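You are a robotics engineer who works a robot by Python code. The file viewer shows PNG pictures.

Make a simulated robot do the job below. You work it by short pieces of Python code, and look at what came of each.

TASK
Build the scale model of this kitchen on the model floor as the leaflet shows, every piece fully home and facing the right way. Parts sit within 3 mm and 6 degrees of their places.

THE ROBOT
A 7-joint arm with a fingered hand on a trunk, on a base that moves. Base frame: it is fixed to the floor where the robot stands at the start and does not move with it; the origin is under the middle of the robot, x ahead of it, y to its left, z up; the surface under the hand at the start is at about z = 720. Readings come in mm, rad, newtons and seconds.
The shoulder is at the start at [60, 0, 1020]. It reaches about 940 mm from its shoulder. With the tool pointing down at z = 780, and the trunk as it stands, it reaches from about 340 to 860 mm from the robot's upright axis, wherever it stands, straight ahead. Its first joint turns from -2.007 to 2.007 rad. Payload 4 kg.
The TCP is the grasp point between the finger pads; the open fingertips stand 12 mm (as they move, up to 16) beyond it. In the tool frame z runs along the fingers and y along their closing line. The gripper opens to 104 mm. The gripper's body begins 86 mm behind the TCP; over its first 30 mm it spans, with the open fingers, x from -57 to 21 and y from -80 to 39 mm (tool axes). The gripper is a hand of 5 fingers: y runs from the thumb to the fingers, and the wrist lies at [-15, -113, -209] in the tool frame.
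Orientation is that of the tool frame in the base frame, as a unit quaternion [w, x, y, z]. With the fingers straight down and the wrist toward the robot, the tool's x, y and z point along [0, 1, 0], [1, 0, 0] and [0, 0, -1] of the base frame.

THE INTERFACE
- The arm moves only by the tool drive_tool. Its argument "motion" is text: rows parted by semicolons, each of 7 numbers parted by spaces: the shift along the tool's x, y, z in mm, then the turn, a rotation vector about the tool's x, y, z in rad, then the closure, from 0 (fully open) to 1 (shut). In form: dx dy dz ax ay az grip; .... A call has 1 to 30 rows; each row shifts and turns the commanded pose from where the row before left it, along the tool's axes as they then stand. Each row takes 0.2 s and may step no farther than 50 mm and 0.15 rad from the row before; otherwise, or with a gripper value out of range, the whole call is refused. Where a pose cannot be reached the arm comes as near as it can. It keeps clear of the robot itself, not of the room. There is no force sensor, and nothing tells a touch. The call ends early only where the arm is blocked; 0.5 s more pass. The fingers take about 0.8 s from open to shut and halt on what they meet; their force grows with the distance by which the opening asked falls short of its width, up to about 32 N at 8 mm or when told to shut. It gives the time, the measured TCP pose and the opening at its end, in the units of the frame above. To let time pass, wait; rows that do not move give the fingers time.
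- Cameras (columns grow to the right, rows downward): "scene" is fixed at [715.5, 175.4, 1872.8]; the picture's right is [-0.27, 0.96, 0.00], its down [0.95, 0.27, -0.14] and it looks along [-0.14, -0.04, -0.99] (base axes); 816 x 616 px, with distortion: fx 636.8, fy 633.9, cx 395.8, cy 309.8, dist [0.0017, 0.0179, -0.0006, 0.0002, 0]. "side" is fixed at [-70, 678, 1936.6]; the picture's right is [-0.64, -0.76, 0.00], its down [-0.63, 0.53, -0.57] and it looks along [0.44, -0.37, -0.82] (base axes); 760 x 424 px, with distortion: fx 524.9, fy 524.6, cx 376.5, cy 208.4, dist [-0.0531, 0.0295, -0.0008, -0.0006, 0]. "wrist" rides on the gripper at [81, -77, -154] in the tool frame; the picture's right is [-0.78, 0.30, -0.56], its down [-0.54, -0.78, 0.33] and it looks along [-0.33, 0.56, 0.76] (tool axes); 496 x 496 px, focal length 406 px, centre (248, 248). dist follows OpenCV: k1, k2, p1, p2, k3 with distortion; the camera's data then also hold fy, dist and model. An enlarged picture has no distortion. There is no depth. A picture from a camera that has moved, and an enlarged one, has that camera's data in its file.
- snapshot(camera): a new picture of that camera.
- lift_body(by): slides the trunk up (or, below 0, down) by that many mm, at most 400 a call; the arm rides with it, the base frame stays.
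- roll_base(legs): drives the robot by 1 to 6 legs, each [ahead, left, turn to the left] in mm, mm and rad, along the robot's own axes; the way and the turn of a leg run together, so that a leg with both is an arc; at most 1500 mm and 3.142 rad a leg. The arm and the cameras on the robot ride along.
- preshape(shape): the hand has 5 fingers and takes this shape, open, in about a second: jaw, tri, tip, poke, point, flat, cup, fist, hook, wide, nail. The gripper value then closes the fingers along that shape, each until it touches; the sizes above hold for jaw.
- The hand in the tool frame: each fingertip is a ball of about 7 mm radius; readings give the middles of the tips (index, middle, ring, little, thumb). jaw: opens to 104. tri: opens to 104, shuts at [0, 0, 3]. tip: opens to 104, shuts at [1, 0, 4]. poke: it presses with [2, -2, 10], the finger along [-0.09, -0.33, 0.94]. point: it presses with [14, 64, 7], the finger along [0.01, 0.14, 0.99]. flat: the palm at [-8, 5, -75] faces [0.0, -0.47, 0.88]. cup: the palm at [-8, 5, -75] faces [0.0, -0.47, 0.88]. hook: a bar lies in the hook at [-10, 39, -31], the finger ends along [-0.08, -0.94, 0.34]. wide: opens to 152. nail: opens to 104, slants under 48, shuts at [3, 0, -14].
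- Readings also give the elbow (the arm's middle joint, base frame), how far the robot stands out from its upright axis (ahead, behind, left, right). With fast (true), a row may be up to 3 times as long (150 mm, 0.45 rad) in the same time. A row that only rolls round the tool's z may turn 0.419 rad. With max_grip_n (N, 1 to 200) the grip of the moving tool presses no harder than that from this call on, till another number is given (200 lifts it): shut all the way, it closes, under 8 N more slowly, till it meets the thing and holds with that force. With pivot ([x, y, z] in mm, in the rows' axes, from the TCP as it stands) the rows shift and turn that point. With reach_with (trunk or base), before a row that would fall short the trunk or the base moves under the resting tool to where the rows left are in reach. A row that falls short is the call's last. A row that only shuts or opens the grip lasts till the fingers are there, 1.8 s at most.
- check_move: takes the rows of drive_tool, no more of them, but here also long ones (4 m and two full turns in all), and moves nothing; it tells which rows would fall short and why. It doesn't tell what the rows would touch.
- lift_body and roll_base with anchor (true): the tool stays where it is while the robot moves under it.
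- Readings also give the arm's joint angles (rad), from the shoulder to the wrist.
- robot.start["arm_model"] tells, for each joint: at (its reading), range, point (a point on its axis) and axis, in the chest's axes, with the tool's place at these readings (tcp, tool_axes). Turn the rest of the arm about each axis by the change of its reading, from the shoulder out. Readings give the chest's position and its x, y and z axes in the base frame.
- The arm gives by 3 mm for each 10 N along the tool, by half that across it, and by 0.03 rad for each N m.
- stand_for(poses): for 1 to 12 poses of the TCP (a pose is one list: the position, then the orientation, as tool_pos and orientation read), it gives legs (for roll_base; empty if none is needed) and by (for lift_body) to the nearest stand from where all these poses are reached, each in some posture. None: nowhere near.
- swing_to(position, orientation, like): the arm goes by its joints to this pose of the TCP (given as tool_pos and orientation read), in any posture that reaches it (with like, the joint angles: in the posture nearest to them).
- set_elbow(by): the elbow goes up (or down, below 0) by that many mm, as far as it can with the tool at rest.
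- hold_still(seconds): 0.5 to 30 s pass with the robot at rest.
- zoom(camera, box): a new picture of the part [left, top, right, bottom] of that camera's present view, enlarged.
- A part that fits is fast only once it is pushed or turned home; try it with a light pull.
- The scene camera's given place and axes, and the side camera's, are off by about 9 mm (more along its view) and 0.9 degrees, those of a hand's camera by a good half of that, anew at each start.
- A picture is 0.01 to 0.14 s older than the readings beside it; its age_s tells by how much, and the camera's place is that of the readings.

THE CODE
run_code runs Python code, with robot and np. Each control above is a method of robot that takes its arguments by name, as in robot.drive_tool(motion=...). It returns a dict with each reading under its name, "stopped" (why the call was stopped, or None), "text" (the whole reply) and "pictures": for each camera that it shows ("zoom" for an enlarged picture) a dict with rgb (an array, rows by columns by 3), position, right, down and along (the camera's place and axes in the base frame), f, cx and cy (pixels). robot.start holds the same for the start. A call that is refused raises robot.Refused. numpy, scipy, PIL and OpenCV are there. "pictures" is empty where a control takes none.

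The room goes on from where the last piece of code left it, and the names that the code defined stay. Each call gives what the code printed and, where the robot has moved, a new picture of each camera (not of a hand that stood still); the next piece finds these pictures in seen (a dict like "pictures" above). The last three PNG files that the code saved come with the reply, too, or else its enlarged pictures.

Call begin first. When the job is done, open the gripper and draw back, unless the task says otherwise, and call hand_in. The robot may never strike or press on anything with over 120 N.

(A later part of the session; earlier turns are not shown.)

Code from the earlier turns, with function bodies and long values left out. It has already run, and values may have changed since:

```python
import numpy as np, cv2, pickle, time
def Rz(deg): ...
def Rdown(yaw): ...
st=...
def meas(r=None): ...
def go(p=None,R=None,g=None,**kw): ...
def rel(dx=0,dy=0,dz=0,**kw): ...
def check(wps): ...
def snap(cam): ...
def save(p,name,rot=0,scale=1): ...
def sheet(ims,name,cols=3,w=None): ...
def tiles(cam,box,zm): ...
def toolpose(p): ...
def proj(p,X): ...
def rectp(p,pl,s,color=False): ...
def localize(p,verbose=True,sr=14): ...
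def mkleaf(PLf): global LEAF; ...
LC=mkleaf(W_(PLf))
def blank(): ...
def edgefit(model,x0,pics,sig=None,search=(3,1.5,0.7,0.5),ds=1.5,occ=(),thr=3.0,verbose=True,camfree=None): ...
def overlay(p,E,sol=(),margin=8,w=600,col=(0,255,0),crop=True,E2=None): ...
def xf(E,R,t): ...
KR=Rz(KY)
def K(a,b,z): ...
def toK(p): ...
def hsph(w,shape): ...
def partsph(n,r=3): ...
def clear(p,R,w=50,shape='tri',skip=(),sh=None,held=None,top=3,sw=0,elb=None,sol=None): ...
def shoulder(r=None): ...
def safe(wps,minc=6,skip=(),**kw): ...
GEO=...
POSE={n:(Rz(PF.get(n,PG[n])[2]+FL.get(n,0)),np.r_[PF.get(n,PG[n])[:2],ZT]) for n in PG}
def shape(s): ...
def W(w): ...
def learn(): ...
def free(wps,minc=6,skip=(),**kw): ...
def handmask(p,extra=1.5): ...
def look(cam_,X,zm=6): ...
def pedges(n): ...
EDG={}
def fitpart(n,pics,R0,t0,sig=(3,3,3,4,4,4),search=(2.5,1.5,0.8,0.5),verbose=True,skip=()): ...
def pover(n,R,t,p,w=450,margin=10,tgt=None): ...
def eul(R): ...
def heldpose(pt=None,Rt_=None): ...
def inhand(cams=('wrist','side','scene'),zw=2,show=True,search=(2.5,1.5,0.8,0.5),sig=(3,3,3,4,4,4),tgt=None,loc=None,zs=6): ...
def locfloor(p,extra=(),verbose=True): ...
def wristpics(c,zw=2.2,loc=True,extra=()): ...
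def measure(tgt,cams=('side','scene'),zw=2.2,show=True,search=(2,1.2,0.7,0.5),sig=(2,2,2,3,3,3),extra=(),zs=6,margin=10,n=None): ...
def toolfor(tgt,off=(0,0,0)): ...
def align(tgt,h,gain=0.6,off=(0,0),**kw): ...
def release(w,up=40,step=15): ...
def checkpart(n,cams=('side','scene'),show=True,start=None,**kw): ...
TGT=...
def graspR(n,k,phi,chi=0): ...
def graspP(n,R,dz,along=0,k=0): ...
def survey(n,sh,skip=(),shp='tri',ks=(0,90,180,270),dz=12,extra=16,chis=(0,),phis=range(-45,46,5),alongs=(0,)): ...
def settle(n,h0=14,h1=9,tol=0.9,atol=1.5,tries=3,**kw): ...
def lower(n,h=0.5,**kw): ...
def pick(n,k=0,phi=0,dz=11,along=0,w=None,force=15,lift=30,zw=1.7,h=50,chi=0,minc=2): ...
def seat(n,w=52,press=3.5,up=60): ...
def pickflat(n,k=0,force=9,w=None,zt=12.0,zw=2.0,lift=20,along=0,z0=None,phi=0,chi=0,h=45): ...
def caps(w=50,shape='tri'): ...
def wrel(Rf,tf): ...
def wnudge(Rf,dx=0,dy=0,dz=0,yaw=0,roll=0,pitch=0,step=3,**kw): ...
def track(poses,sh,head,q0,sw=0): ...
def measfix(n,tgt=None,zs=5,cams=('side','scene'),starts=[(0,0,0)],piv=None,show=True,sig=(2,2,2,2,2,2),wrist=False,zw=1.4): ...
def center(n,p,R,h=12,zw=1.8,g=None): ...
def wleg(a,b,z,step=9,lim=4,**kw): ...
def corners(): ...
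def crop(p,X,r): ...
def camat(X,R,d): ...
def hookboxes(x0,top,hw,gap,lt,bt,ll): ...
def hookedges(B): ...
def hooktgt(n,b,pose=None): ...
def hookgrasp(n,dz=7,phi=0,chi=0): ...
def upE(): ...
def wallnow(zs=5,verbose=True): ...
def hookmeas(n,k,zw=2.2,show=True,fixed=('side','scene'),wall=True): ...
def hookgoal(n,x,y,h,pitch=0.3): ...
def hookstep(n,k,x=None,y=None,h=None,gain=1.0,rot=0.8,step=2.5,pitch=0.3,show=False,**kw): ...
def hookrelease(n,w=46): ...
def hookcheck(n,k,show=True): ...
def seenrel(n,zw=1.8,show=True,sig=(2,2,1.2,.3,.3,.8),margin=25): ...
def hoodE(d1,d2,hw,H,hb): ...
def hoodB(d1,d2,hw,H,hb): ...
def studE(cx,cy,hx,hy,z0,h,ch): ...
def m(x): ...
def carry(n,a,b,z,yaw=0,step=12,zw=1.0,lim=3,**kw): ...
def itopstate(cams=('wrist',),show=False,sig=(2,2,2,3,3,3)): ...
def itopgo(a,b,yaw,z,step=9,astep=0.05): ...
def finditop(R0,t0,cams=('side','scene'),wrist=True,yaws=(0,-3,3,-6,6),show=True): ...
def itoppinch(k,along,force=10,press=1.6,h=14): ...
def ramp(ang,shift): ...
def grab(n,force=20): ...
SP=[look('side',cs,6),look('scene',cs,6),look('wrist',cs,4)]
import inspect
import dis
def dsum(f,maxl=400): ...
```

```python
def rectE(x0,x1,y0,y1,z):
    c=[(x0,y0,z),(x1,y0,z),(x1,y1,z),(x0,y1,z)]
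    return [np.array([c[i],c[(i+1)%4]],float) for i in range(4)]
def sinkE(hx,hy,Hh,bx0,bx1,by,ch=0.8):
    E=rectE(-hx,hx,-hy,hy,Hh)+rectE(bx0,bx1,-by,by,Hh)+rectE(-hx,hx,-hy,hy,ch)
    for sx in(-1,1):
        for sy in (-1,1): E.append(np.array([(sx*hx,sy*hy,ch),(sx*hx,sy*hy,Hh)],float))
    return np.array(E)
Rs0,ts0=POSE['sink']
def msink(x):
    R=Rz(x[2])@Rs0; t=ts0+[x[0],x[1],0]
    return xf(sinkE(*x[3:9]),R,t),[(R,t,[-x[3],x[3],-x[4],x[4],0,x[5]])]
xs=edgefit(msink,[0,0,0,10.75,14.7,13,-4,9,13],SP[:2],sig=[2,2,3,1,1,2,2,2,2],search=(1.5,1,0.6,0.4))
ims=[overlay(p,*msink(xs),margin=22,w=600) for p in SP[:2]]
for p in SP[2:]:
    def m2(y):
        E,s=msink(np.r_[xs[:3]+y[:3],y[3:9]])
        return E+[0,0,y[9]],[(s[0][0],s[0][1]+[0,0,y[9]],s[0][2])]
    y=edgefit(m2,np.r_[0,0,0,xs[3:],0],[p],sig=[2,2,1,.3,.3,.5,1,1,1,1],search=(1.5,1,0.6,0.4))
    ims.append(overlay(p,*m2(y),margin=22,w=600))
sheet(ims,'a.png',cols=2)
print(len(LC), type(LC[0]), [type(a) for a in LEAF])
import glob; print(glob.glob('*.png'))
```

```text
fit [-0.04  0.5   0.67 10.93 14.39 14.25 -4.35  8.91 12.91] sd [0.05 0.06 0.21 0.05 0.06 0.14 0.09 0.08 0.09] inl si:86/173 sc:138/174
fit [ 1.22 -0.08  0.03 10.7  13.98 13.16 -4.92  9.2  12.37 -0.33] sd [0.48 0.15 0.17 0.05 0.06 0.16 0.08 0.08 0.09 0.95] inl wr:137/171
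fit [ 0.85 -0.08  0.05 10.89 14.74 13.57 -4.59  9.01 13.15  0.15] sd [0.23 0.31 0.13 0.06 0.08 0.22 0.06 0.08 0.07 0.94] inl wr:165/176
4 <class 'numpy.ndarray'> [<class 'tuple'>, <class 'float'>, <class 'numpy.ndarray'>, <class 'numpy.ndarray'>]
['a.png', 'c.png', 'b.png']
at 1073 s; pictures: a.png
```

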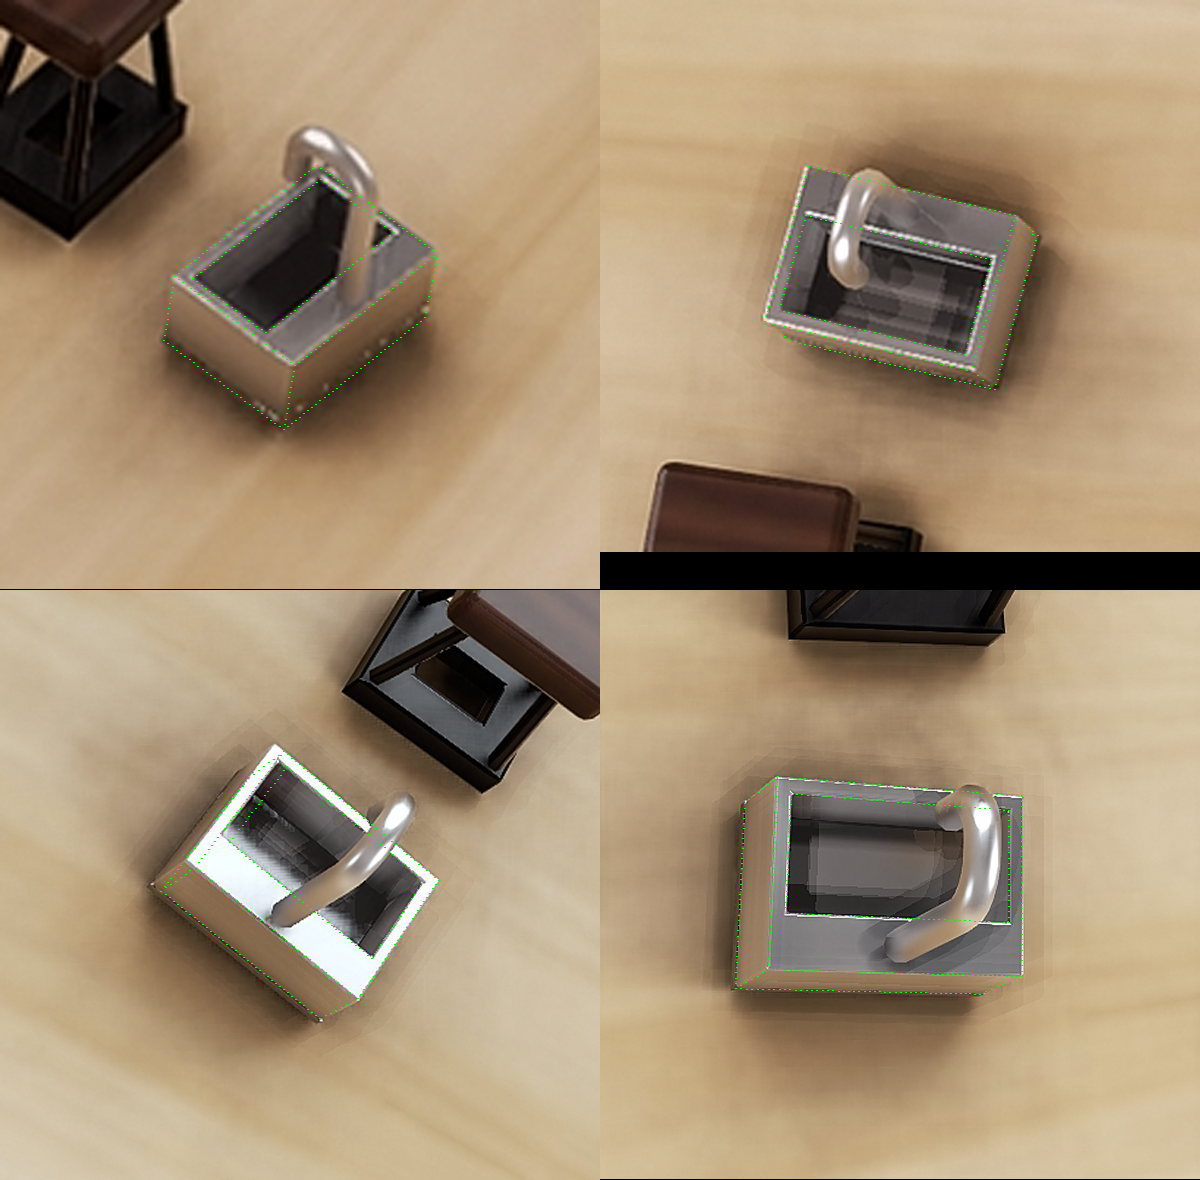

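```python
print(LC, LEAF)
p=snap('side'); save(p['rgb'],'a.png')
p2=snap('scene'); save(p2['rgb'],'b.png')
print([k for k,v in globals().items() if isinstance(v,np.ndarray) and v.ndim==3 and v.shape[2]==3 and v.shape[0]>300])
dsum(rectp); dsum(tiles)
```

```text
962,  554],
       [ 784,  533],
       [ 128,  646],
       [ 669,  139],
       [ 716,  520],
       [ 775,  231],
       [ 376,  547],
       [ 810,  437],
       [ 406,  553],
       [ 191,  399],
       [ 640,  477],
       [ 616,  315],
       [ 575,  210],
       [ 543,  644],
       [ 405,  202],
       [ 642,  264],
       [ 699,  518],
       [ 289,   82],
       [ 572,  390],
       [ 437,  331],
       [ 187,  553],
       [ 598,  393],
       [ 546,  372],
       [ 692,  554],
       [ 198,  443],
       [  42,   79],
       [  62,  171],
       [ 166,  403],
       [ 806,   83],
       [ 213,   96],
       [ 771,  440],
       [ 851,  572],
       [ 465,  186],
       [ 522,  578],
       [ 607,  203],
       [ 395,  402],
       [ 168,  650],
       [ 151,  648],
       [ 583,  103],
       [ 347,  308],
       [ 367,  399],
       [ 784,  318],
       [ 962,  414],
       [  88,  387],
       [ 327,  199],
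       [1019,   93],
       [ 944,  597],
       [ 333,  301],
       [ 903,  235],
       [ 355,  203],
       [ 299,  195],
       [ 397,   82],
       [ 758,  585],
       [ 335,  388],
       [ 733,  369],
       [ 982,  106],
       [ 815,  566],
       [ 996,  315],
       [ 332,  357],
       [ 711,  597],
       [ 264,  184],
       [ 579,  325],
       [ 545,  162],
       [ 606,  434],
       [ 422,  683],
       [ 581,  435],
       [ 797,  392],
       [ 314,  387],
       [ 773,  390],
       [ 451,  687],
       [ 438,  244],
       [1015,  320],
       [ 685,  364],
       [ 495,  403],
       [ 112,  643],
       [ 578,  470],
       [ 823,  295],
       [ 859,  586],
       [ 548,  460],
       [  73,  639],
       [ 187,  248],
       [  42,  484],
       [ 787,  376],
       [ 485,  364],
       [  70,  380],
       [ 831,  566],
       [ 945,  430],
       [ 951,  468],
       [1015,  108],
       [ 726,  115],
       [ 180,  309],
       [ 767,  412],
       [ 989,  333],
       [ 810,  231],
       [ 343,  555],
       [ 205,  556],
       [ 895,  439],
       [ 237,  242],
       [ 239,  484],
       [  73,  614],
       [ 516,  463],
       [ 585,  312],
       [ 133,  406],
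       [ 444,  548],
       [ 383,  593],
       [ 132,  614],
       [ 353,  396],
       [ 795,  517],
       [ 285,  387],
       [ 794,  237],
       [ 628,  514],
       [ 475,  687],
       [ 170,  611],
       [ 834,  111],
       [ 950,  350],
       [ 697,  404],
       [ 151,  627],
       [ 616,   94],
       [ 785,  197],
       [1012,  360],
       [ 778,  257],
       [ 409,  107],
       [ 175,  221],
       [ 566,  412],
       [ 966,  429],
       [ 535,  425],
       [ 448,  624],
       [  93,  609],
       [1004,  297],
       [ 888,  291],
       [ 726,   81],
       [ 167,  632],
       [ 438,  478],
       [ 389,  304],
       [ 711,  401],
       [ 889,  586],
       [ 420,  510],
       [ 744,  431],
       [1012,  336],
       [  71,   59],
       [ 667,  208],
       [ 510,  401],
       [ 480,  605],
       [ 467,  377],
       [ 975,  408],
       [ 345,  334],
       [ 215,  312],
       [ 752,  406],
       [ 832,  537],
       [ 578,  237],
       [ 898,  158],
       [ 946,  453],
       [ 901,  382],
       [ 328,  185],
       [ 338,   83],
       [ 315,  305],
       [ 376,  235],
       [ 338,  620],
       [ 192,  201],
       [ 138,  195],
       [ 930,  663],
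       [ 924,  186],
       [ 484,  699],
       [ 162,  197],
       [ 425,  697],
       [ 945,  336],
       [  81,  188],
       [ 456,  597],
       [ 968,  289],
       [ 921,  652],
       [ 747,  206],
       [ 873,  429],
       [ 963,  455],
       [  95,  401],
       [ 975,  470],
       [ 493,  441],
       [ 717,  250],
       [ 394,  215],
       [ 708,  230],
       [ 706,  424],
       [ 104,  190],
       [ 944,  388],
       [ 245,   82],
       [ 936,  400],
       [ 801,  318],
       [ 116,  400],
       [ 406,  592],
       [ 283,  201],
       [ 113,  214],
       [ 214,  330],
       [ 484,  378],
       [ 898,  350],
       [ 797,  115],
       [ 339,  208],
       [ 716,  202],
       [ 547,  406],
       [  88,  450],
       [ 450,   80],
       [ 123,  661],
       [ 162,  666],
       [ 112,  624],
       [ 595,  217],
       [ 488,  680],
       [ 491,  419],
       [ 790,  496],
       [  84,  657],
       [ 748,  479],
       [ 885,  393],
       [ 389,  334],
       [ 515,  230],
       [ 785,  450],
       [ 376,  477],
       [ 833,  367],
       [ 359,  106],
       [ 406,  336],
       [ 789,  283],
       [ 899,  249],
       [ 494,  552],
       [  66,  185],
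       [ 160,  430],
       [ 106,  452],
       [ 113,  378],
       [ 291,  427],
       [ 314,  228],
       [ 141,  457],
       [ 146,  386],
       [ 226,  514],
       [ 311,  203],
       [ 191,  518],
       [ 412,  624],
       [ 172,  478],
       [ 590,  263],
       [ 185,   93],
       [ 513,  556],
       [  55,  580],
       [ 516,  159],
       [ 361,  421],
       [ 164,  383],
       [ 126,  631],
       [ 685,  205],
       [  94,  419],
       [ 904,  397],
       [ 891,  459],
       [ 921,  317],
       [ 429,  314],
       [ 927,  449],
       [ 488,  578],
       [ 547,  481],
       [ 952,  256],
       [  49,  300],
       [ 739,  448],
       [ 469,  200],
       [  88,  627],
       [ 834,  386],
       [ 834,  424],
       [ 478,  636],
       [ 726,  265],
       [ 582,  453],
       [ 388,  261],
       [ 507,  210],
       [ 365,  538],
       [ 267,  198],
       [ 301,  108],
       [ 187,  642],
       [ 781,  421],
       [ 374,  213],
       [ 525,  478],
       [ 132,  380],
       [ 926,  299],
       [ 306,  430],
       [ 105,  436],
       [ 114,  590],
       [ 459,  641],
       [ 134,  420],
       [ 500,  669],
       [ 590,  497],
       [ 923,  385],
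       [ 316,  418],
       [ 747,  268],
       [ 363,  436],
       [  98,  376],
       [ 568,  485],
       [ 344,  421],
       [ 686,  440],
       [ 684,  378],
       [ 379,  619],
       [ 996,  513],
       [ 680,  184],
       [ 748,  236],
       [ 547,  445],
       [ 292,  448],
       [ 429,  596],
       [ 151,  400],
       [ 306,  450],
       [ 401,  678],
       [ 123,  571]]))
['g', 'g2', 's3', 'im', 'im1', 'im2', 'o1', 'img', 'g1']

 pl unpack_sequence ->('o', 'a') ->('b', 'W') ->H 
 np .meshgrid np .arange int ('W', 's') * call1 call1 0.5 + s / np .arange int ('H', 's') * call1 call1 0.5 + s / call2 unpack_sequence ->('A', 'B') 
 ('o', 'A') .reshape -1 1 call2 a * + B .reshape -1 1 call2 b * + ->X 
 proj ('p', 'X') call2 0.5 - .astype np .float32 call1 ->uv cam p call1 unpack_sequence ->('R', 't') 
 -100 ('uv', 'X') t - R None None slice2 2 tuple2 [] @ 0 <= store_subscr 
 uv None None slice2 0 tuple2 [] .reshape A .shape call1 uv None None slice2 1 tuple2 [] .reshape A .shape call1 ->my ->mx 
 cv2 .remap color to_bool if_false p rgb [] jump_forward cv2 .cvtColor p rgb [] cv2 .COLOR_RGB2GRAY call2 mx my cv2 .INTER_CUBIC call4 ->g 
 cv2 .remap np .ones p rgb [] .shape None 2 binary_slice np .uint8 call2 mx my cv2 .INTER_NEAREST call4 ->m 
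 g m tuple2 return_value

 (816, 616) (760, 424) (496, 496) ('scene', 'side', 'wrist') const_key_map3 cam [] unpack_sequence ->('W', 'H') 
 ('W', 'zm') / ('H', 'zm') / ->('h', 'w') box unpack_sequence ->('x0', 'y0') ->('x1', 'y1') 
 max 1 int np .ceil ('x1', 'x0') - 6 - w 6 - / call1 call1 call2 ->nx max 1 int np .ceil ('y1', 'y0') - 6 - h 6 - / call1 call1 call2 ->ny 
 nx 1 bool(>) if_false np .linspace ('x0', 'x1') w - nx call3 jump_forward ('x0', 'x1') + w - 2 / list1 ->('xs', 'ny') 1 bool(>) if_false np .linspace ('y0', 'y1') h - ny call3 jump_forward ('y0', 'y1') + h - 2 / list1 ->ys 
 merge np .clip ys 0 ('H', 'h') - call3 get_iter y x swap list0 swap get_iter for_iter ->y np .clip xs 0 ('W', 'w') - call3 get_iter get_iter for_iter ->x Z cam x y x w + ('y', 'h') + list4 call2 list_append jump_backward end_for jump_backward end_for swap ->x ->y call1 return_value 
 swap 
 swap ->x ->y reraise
at 1073 s; pictures: a.png, b.png
```

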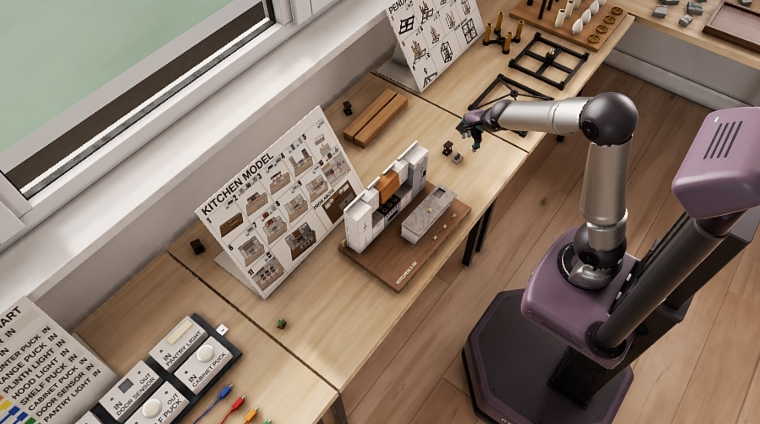

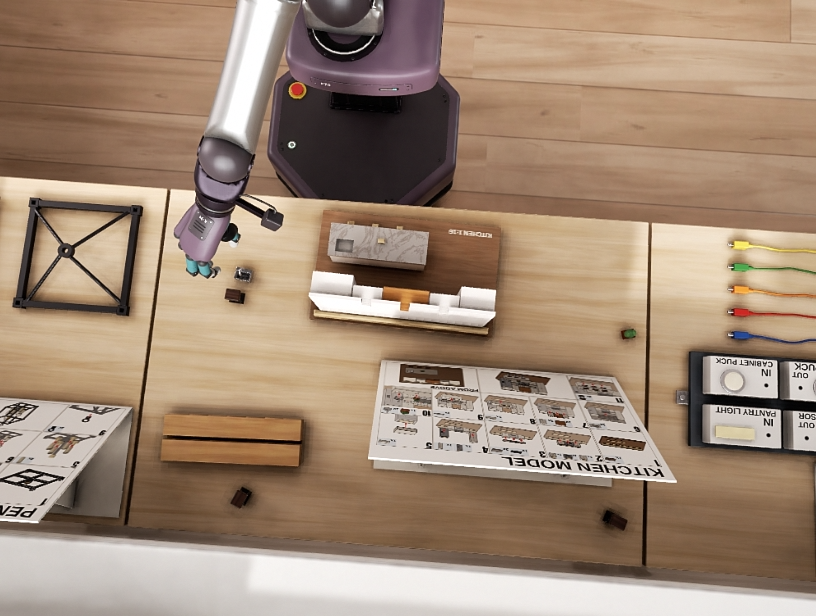

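```python
print(LEAF[0] if not isinstance(LEAF[0],np.ndarray) else LEAF[0].shape)
pl=LEAF[0]
pz=tiles('side',[195,105,365,300],6)
g,m=rectp(pz,pl,4) if len(inspect.signature(rectp).parameters)>=3 else None
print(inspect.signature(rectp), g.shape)
try:
    g,m=rectp(pz,pl,4,color=True)
except Exception as e: print(e)
save(g,'a.png')
```

```text
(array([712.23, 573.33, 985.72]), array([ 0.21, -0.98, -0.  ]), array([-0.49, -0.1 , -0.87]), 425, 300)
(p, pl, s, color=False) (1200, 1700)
at 1073 s; pictures: a.png
```

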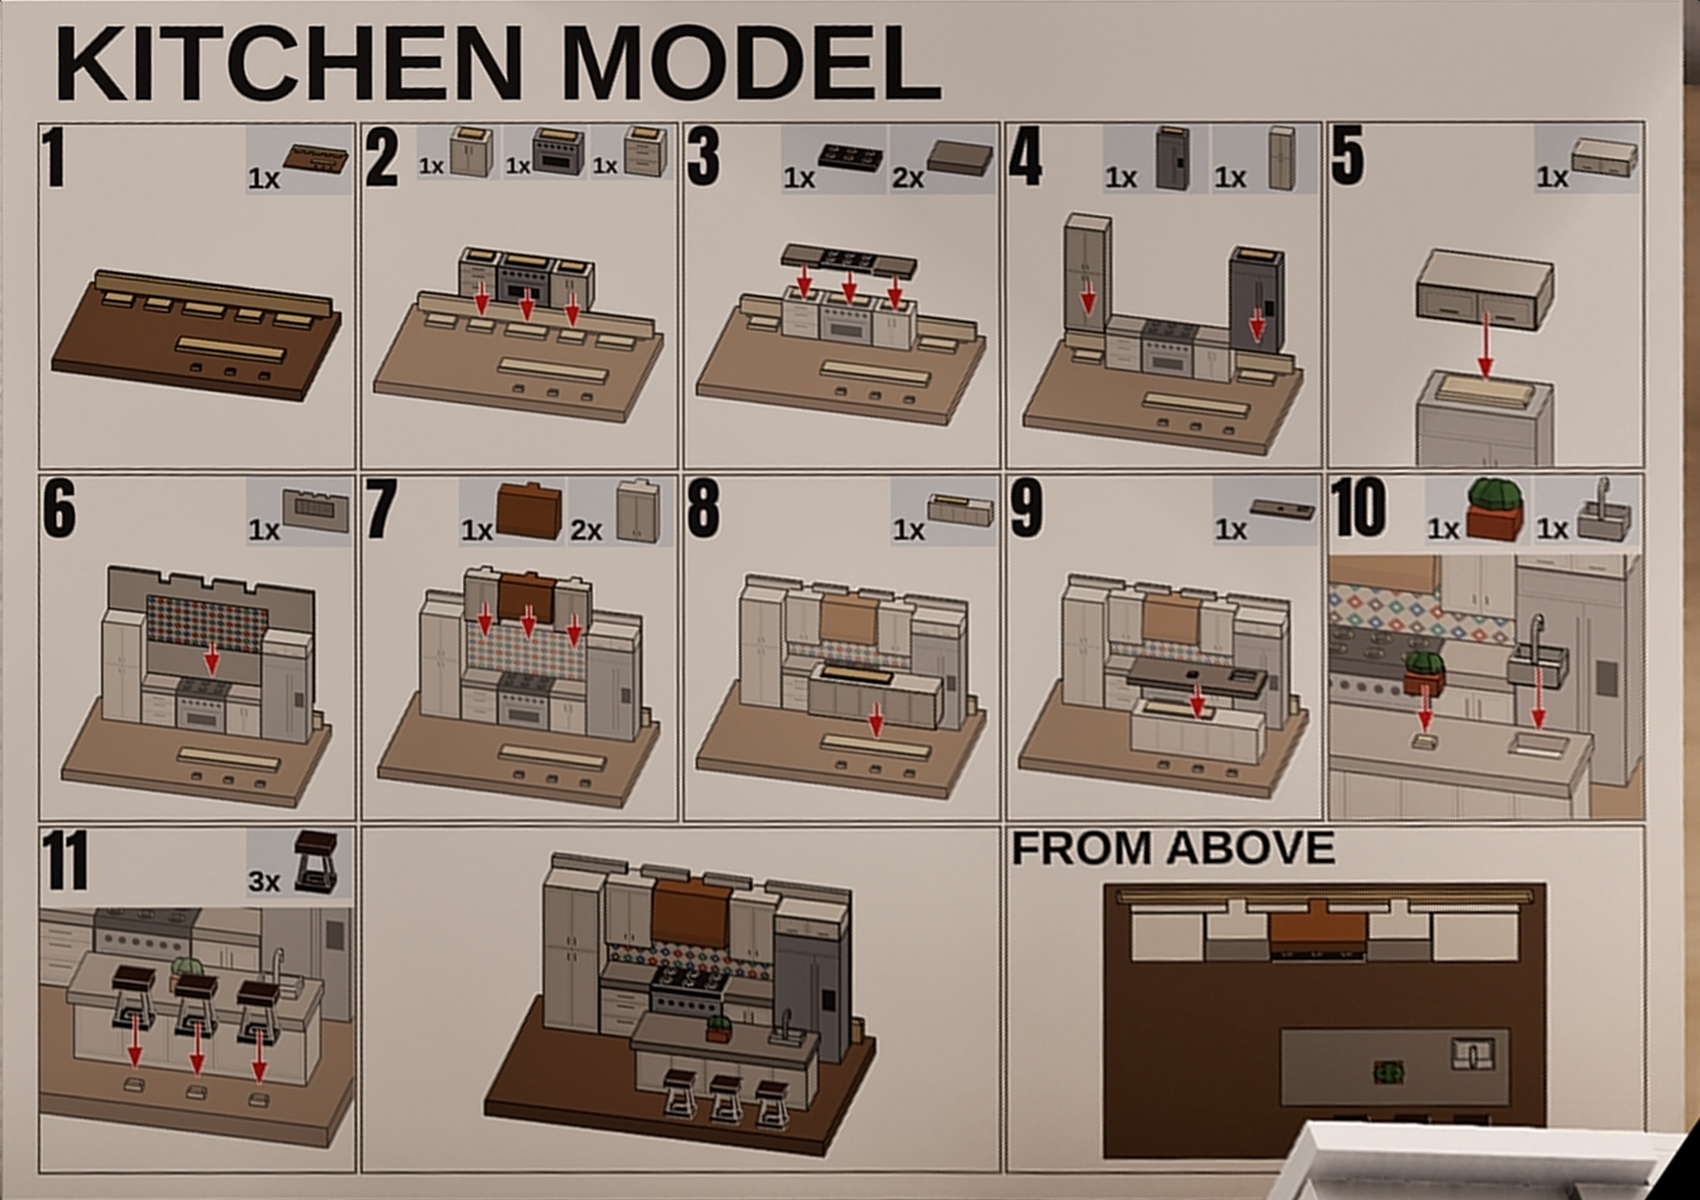

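```python
POSE['sink']=(Rz(0.67)@Rs0, ts0+[0.1,0.4,0])
GEO['sink']=[[-10.9,10.9,-14.7,14.7,0,13.5],[-9.5,6,-1.8,1.8,13.5,35]]
EDG['sink']=sinkE(10.9,14.7,13.5,-4.55,9.0,13.1)
Ri,ti=POSE['itop']
TGT['sink']=(Ri.copy(), ti+Ri@[10.1,-57.9,0]); TGT['sink'][1][2]=K(0,0,51.7)[2]
print(toK(TGT['sink'][1]), eul(Ri@KR.T))
print(shoulder())
survey('sink',shoulder(),shp='tip',dz=3,extra=10,chis=(-15,0,15),phis=range(-30,31,10))
print(np.round(caps(32,'tip')[:],1) if isinstance(caps(32,'tip'),np.ndarray) else [ [np.round(x,1) for x in c] for c in caps(32,'tip')])
blank()
```

```text
[ -86.62 -115.67   51.7 ] [-0.01  0.05  0.05]
[  90.85 -107.44  900.53]
sink 0 yawT -9 [(1.0, 'stool1/85', 30, -15, 0), (0.7, 'stool1/85', 20, -15, 0), (0.4, 'stool1/85', 10, -15, 0)]
sink 90 yawT 81 [(17.0, 'stool1/126', -30, 0, 0), (12.4, 'table/72', -30, -15, 0), (11.5, 'table/89', -30, 15, 0)]
sink 180 yawT 171 [(0.6, 'stool1/67', -30, 15, 0), (0.2, 'stool1/67', -20, 15, 0), (-0.3, 'stool1/67', -10, 15, 0)]
sink 270 yawT -99 [(18.4, 'table/72', 30, 0, 0), (18.3, 'table/89', 20, 0, 0), (18.0, 'table/89', 0, 0, 0)]
[[array([ -15, -113, -209]), array([ -15, -113, -209]), np.int64(45)], [array([ -15,  -95, -185]), array([ -15,  -75, -158]), np.int64(41)], [array([ -15,  -62, -141]), array([ -15,  -62, -141]), np.int64(35)], [array([  -1.2,  -48. , -118. ]), array([  8,  22, -84]), np.int64(17)], [array([ -15.,  -48., -118.]), array([-15,  22, -84]), np.int64(17)], [array([ -30.,  -48., -118.]), array([-40,  22, -84]), np.int64(17)], [array([ -15,  -74, -157]), array([  80,  -80, -163]), np.int64(9)], [array([  90,  -84, -166]), array([  90,  -84, -166]), np.int64(24)], [array([  6, -28, -98]), array([  3. , -40.4, -55. ]), np.int64(17)], [array([  3. , -40.4, -55. ]), array([  0. , -31.9, -18. ]), np.float64(9.5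)], [array([  0. , -31.9, -18. ]), array([  0., -23.,   3.]), np.float64(7.5)], [array([  3.6,  30. , -82. ]), array([  1.,  36., -37.]), np.int64(10)], [array([  1.,  36., -37.]), array([  1. ,  30.2, -11. ]), np.float64(8.5)], [array([  1. ,  30.2, -11. ]), array([ 1. , 23. ,  3.5]), np.float64(7.5)], [array([ -9,  22, -78]), array([ -9,  28, -32]), np.int64(9)], [array([ -9,  28, -32]), array([ -9,   2, -33]), np.float64(8.5)], [array([-26,  22, -78]), array([-26,  28, -32]), np.int64(9)], [array([-26,  28, -32]), array([-26,   2, -33]), np.float64(8.5)], [array([-41,  22, -78]), array([-41,  28, -32]), np.int64(9)], [array([-41,  28, -32]), array([-41,   2, -33]), np.float64(8.5)]]
at 1073 s; pictures: none, as the robot has not moved
```

```python
TIPO=np.array([0.4,0,3.5])
Rg=graspR('sink',90,-20)
Rp,tp=POSE['sink']
Mloc=np.array([-1.5,0,10.3])
pg=tp+Rp@Mloc-Rg@TIPO
print(pg, clear(pg,Rg,40,'tip',skip=('sink',),sh=shoulder()))
Rt_,tt_=TGT['sink']
Rg2=Rt_@Rp.T@Rg; pg2=tt_+Rt_@Mloc-Rg2@TIPO+[0,0,6]
print(pg2, clear(pg2,Rg2,40,'tip',skip=('sink','itop'),sh=shoulder()))
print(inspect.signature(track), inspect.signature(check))
wps=[(st.p+[0,0,60],st.R,st.g),(pg+[0,0,80],Rg,st.g),(pg,Rg,st.g),(pg+[0,0,110],Rg,st.g),(pg2+[0,0,40],Rg2,st.g),(pg2,Rg2,st.g)]
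print(check(wps))
print(st.r['joint_angles'] if 'joint_angles' in st.r else st.r.keys())
dsum(track)
blank()
```

```text
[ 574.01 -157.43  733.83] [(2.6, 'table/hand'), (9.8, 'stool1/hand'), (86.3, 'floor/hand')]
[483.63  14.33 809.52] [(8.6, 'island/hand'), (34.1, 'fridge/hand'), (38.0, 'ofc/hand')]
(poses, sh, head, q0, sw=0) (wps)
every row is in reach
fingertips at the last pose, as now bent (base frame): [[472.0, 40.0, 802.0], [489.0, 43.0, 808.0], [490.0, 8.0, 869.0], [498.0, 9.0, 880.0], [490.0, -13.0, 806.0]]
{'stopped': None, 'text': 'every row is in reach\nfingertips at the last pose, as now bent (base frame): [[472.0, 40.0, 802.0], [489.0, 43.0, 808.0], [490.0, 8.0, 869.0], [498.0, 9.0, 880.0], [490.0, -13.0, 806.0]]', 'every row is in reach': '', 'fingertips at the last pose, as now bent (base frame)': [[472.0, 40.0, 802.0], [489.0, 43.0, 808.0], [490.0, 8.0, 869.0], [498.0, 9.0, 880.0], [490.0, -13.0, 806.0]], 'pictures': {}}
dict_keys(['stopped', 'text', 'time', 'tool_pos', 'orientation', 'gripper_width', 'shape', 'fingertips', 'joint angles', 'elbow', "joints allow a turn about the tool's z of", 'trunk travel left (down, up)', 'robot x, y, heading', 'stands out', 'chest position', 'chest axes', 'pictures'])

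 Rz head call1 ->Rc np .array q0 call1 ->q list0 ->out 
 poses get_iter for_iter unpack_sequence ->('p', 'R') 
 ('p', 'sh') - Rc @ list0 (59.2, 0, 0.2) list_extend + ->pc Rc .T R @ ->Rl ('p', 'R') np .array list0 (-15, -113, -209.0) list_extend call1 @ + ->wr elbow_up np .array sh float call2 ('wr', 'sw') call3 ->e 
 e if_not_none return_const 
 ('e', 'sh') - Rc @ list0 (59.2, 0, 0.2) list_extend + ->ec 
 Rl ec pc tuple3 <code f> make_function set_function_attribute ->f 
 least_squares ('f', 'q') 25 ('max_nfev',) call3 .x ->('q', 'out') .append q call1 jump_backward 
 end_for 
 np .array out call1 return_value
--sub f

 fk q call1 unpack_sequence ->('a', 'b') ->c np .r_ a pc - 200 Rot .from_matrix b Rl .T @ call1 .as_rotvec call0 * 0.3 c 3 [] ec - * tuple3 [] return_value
at 1073 s; pictures: scene, wrist, side
```

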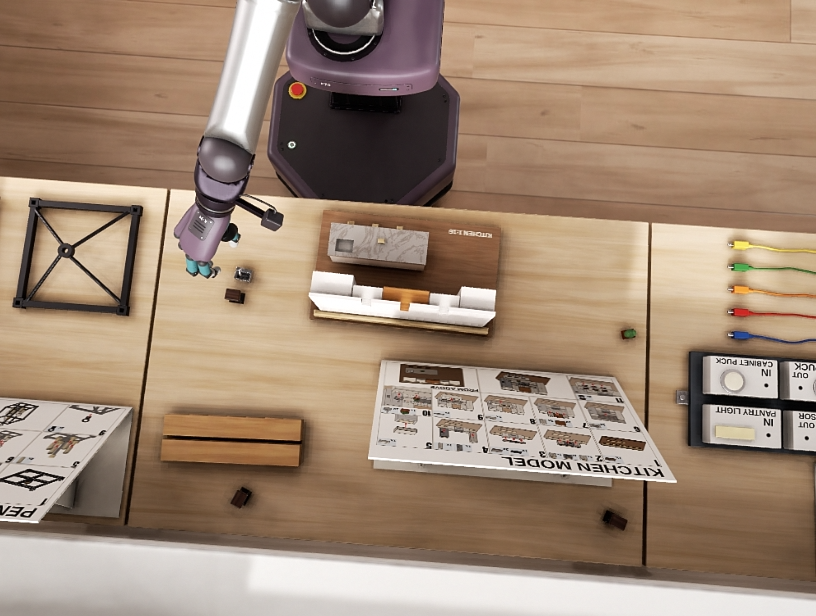

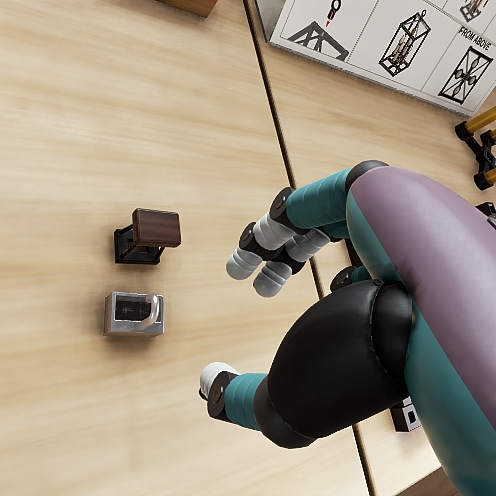

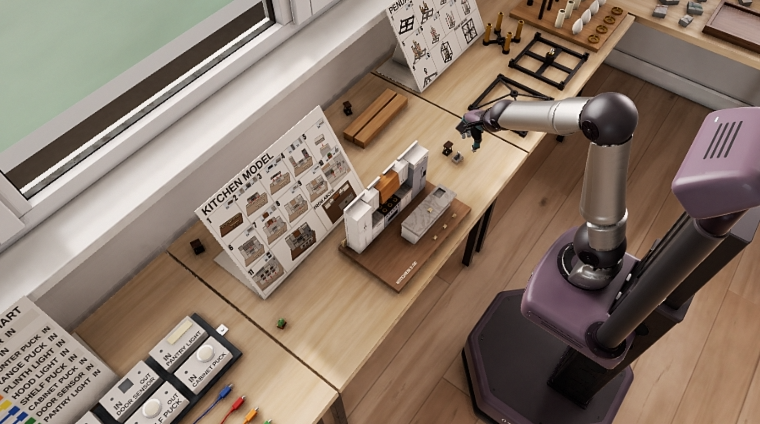

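```python
free([(st.p+[0,0,50],st.R,st.g)],quiet=True)
shape('tip')
free([(pg+[0,0,90],Rg,W(41))],quiet=True)
print(st.r['joint angles'], st.r['elbow'])
free([(pg+[0,0,45],Rg,W(41)),(pg+[0,0,14],Rg,W(41))],minc=3,step=20,quiet=True)
err=seenrel('sink',zw=2.5)
print(st.r['fingertips'], st.r['gripper_width'])
```

```text
clear [(41.8, 'stool1/hand'), (46.9, 'sink/hand'), (75.4, 'table/hand')]
clear [(62.0, 'stool1/hand'), (62.5, 'sink/hand'), (92.6, 'table/hand')]
[1.061, 0.579, 0.658, 1.627, 0.447, 1.014, -2.26] [215.1, -251.5, 1194.1]
clear [(9.2, 'sink/hand'), (16.6, 'table/hand'), (22.9, 'stool1/hand')]
fit [-0.15  0.71  2.    0.04  0.1   0.22] sd [0.27 0.19 0.29 0.21 0.24 0.22] inl wr:102/154
hand error relative to part [ 1.51 -2.2  -1.95] part yaw diff 0.2
[[-0.6, 27.4, 4.7], [-9.2, -4.0, -47.5], [-24.7, -6.6, -55.8], [-36.5, -7.2, -61.5], [-0.2, -28.5, 3.1]] 38.4
at 1081 s; pictures: scene, wrist, side, a.png
```

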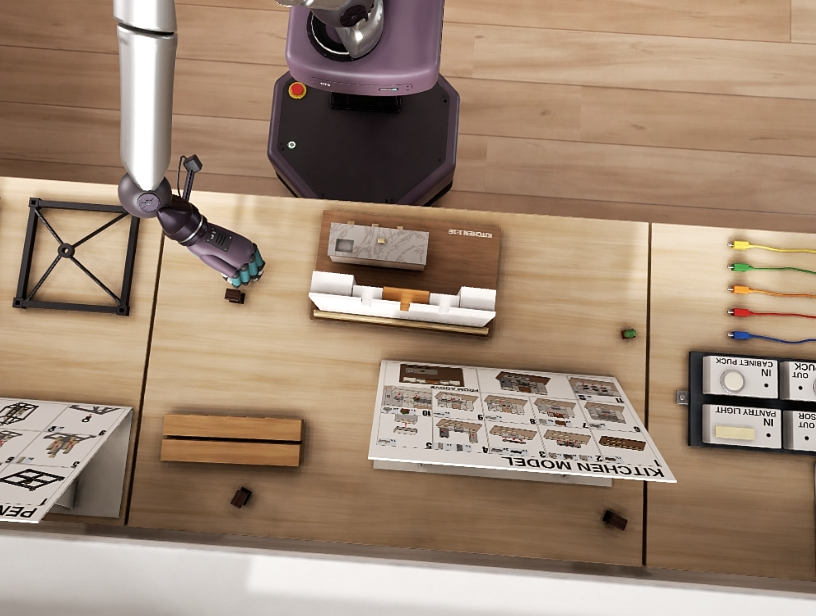

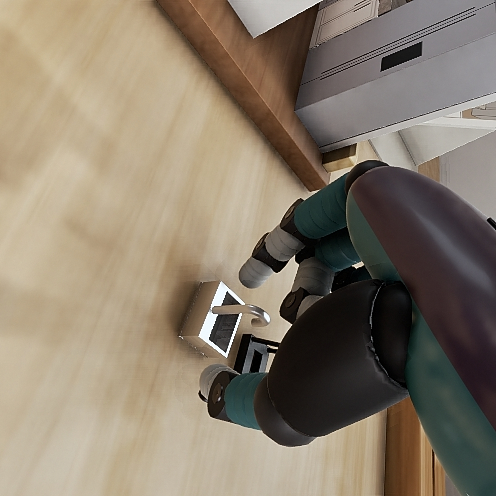

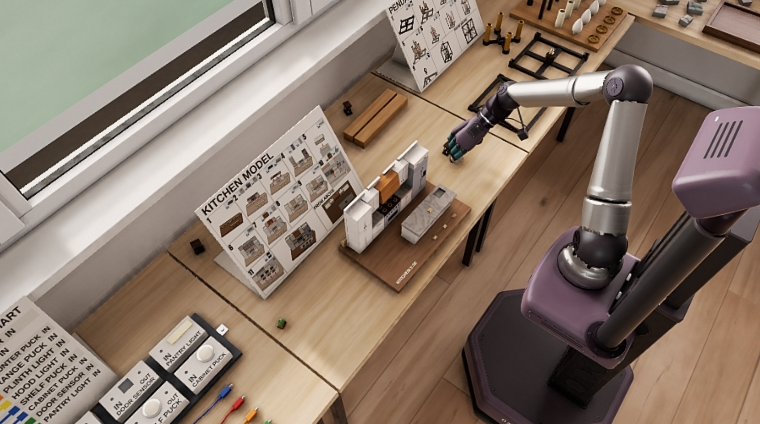

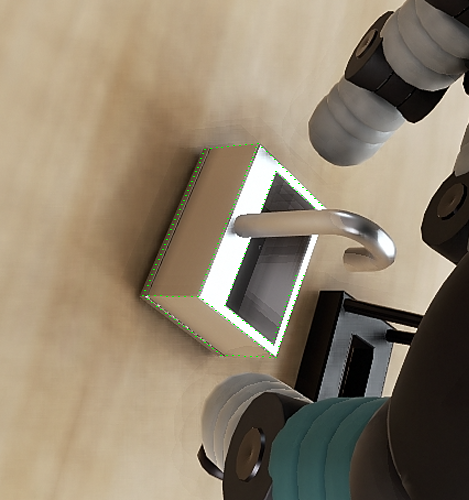

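```python
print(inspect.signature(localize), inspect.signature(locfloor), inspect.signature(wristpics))
dsum(localize); dsum(locfloor); dsum(toolpose); dsum(learn); dsum(meas)
print(meas()[0]-st.p)
wide=handmask(snap('wrist'))
try:
    locfloor(wide); print('floor', toolpose(wide)[0]-st.p)
except Exception as e: print(e)
wp=look('wrist',POSE['sink'][1]+[0,0,10],3)
for z in (0.1,3):
    R_,t_=fitpart('sink',[wp],*POSE['sink'],sig=(3,3,z,.2,.2,1))
    print(t_-POSE['sink'][1])
ps=look('side',st.p,6)
pt,Rt_=meas()
tips=np.array(st.r['fingertips'])[[0,4]]@Rt_.T+pt
im=ps['rgb'].copy()
for X_ in tips:
    u=proj(ps,X_[None])[0]; r_=7*ps['f']/np.linalg.norm(X_-ps['position'])
    cv2.circle(im,(int(u[0]*16),int(u[1]*16)),int(r_*16),(0,255,0),1,cv2.LINE_AA,4)
save(cv2.resize(im[100:340,240:520],None,fx=3,fy=3,interpolation=cv2.INTER_CUBIC),'a.png')
```

```text
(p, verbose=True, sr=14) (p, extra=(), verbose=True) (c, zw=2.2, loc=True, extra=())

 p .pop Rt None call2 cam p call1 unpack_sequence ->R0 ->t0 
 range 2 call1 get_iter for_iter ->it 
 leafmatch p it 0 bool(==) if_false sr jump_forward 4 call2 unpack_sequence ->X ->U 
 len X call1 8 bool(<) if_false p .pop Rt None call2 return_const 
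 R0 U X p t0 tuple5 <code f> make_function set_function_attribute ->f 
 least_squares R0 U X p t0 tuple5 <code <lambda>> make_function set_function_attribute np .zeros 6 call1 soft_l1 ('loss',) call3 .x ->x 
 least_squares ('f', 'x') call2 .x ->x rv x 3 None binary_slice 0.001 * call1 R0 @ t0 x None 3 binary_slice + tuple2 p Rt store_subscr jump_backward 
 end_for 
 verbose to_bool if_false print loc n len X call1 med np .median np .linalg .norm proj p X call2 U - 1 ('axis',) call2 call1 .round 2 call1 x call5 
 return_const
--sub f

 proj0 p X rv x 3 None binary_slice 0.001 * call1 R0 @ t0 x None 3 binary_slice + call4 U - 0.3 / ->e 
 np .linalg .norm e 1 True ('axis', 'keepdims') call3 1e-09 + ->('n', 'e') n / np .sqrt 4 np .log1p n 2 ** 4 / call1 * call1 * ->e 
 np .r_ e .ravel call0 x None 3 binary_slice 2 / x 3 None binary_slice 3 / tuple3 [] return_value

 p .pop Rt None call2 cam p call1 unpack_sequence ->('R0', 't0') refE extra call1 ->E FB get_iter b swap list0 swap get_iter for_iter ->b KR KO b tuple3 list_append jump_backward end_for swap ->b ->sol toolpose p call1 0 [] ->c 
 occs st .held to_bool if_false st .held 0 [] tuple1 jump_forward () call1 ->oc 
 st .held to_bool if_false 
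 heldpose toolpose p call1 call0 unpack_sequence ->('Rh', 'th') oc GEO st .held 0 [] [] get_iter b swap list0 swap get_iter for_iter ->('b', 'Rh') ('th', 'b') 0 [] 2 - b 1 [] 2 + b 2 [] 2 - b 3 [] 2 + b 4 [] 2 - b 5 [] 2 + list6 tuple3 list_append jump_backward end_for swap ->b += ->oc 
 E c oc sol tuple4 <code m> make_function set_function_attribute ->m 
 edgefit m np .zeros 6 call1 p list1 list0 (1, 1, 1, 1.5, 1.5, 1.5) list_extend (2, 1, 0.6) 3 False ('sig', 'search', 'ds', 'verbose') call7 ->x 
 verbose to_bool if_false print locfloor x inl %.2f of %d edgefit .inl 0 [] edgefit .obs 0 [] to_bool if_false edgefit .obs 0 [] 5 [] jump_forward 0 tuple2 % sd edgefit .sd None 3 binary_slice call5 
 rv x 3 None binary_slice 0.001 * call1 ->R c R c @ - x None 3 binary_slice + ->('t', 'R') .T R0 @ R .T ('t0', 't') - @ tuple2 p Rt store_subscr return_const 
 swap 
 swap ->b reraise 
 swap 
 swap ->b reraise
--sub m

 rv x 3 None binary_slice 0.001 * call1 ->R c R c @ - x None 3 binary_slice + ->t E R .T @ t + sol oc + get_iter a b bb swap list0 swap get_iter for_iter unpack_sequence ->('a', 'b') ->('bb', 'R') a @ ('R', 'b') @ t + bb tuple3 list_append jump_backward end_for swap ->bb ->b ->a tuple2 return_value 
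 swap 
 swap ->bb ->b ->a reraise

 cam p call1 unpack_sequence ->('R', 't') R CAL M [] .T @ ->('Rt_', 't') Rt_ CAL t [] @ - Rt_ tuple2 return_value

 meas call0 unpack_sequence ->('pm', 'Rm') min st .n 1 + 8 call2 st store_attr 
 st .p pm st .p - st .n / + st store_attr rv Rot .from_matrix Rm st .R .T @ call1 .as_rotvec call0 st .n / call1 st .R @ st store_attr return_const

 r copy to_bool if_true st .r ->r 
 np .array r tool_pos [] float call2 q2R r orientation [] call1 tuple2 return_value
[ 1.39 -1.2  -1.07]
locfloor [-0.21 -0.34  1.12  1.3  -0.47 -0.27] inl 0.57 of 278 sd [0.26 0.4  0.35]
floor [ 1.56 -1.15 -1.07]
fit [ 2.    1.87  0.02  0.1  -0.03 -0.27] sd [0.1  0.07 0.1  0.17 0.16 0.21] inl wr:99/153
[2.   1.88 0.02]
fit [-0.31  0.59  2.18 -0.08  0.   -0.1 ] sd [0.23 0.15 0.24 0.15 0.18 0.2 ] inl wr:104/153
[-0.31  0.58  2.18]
at 1081 s; pictures: a.png
```

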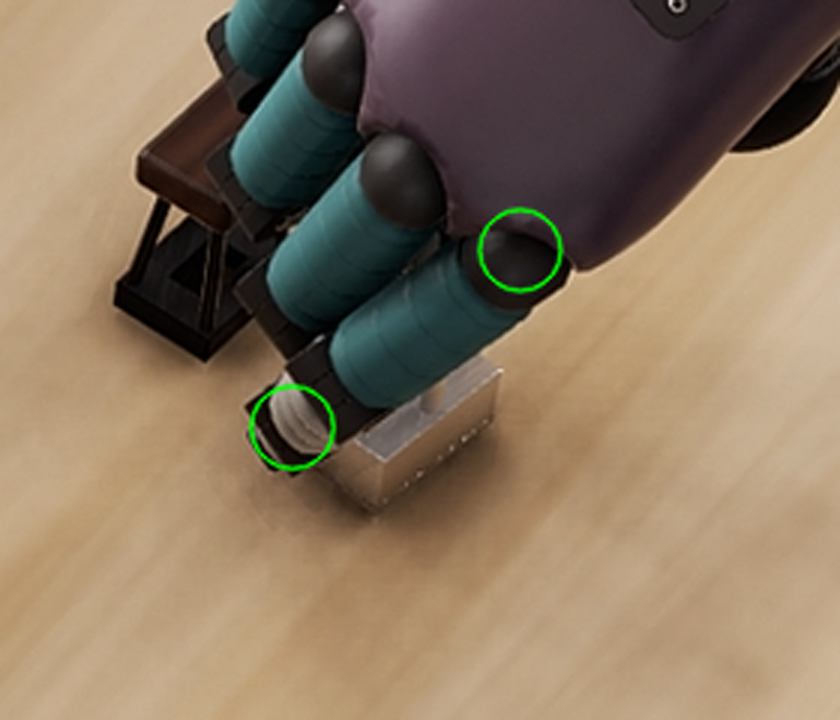

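```python
st.p=st.p+np.array([1.0,-2.0,-0.7])
go(pg+[0,0,0],Rg,W(41),step=5,quiet=True)
print(meas()[0]-st.p)
wp=look('wrist',POSE['sink'][1]+[0,0,10],3)
print(toolpose(wp)[0]-st.p)
for z in (0.1,3):
    R_,t_=fitpart('sink',[wp],*POSE['sink'],sig=(3,3,z,.2,.2,1))
    pt,Rt_=toolpose(wp)
    tips=np.array(st.r['fingertips'])[[0,4]]@Rt_.T+pt
    print('tips in part frame',(tips-t_)@R_)
save(pover('sink',R_,t_,wp,w=700,margin=25),'a.png')
```

```text
[0.19 2.13 1.47]
[0.76 2.57 0.86]
fit [ 1.48  2.02  0.03  0.23 -0.05  0.35] sd [0.11 0.07 0.1  0.15 0.16 0.23] inl wr:109/143
tips in part frame [[ -0.71  28.    10.2 ]
 [ -1.9  -27.88  11.86]]
fit [ 0.03  1.29  1.07 -0.02  0.07  0.23] sd [0.24 0.17 0.24 0.16 0.18 0.22] inl wr:97/143
tips in part frame [[  0.71  28.64   9.28]
 [ -0.36 -27.26  10.69]]
at 1082 s; pictures: scene, wrist, side, a.png
```

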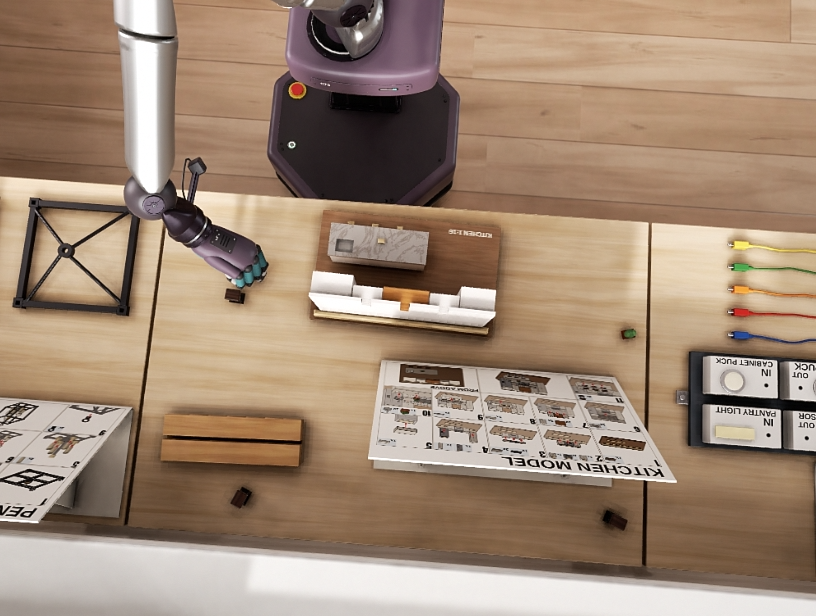

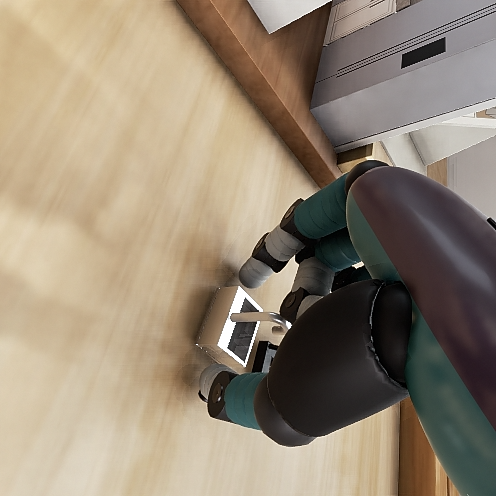

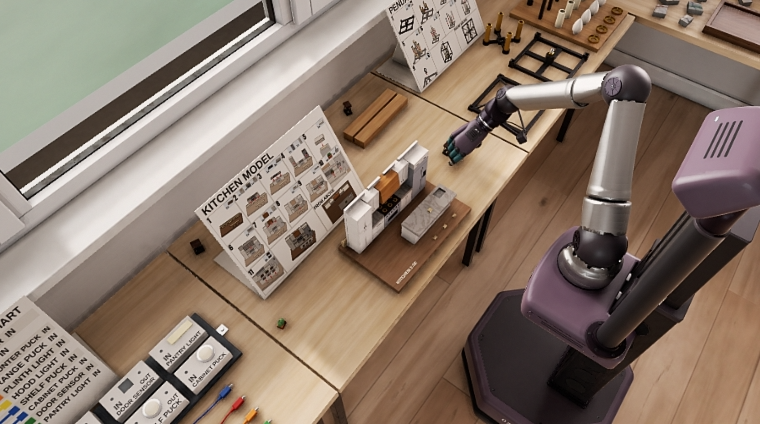

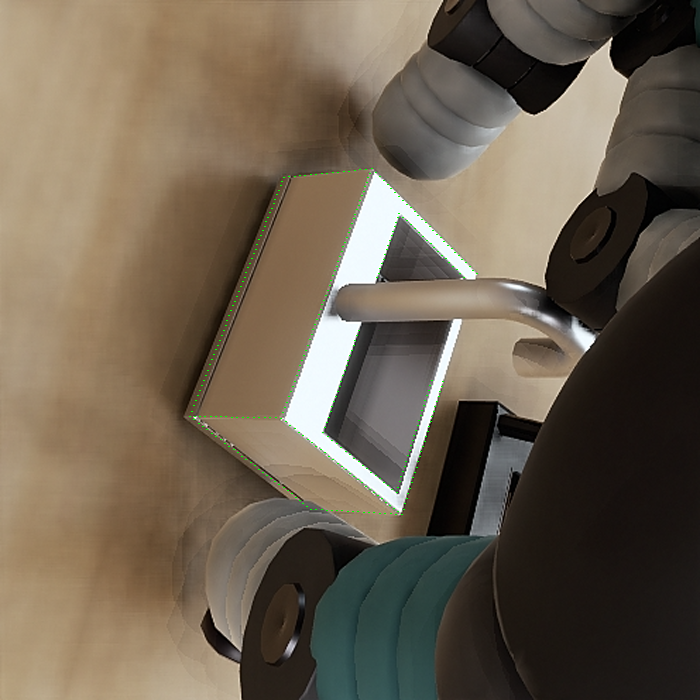

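```python
rel(dx=-0.5,dz=-0.8,quiet=True)
POSE['sink']=(POSE['sink'][0],POSE['sink'][1]+[0.7,1.6,0.3])
grab('sink',7)
rel(dz=15,step=5,quiet=True)
print(st.r['gripper_width'])
inhand(('wrist','side'),zw=3,search=(3,2,1.2,0.7,0.5),sig=(2,2,2,6,6,6))
n_,Rh,th=st.held
print('tips in part',(np.array(st.r['fingertips'])[[0,4]]-th)@Rh, 'tilt',eul(POSE['sink'][0]@Rp.T))
```

```text
grip w 23.6 [[1.2, 17.7, 3.1], [-9.8, -3.5, -57.9], [0.0, -21.7, 2.1]]
23.4
fit [ 1.35 -0.35 -0.19  1.44 -0.5   0.73] sd [0.38 0.28 0.39 0.41 0.28 0.33] inl wr:64/80
in hand: shift [-1.25 -0.25  0.65] turn [-1.57 -0.57 -0.2 ]
fit [-1.24 -0.34 -0.39 -0.   -0.01 -0.03] sd [0.61 0.84 1.15 0.3  0.3  0.29] inl si:20/52
fixed cams - wrist (K axes) [-1.28 -0.12 -0.39]
tips in part [[ -1.91  19.04   8.83]
 [ -3.52 -20.87  11.99]] tilt [ 1.57 -0.51  0.74]
at 1086 s; pictures: scene, wrist, side, a.png
```

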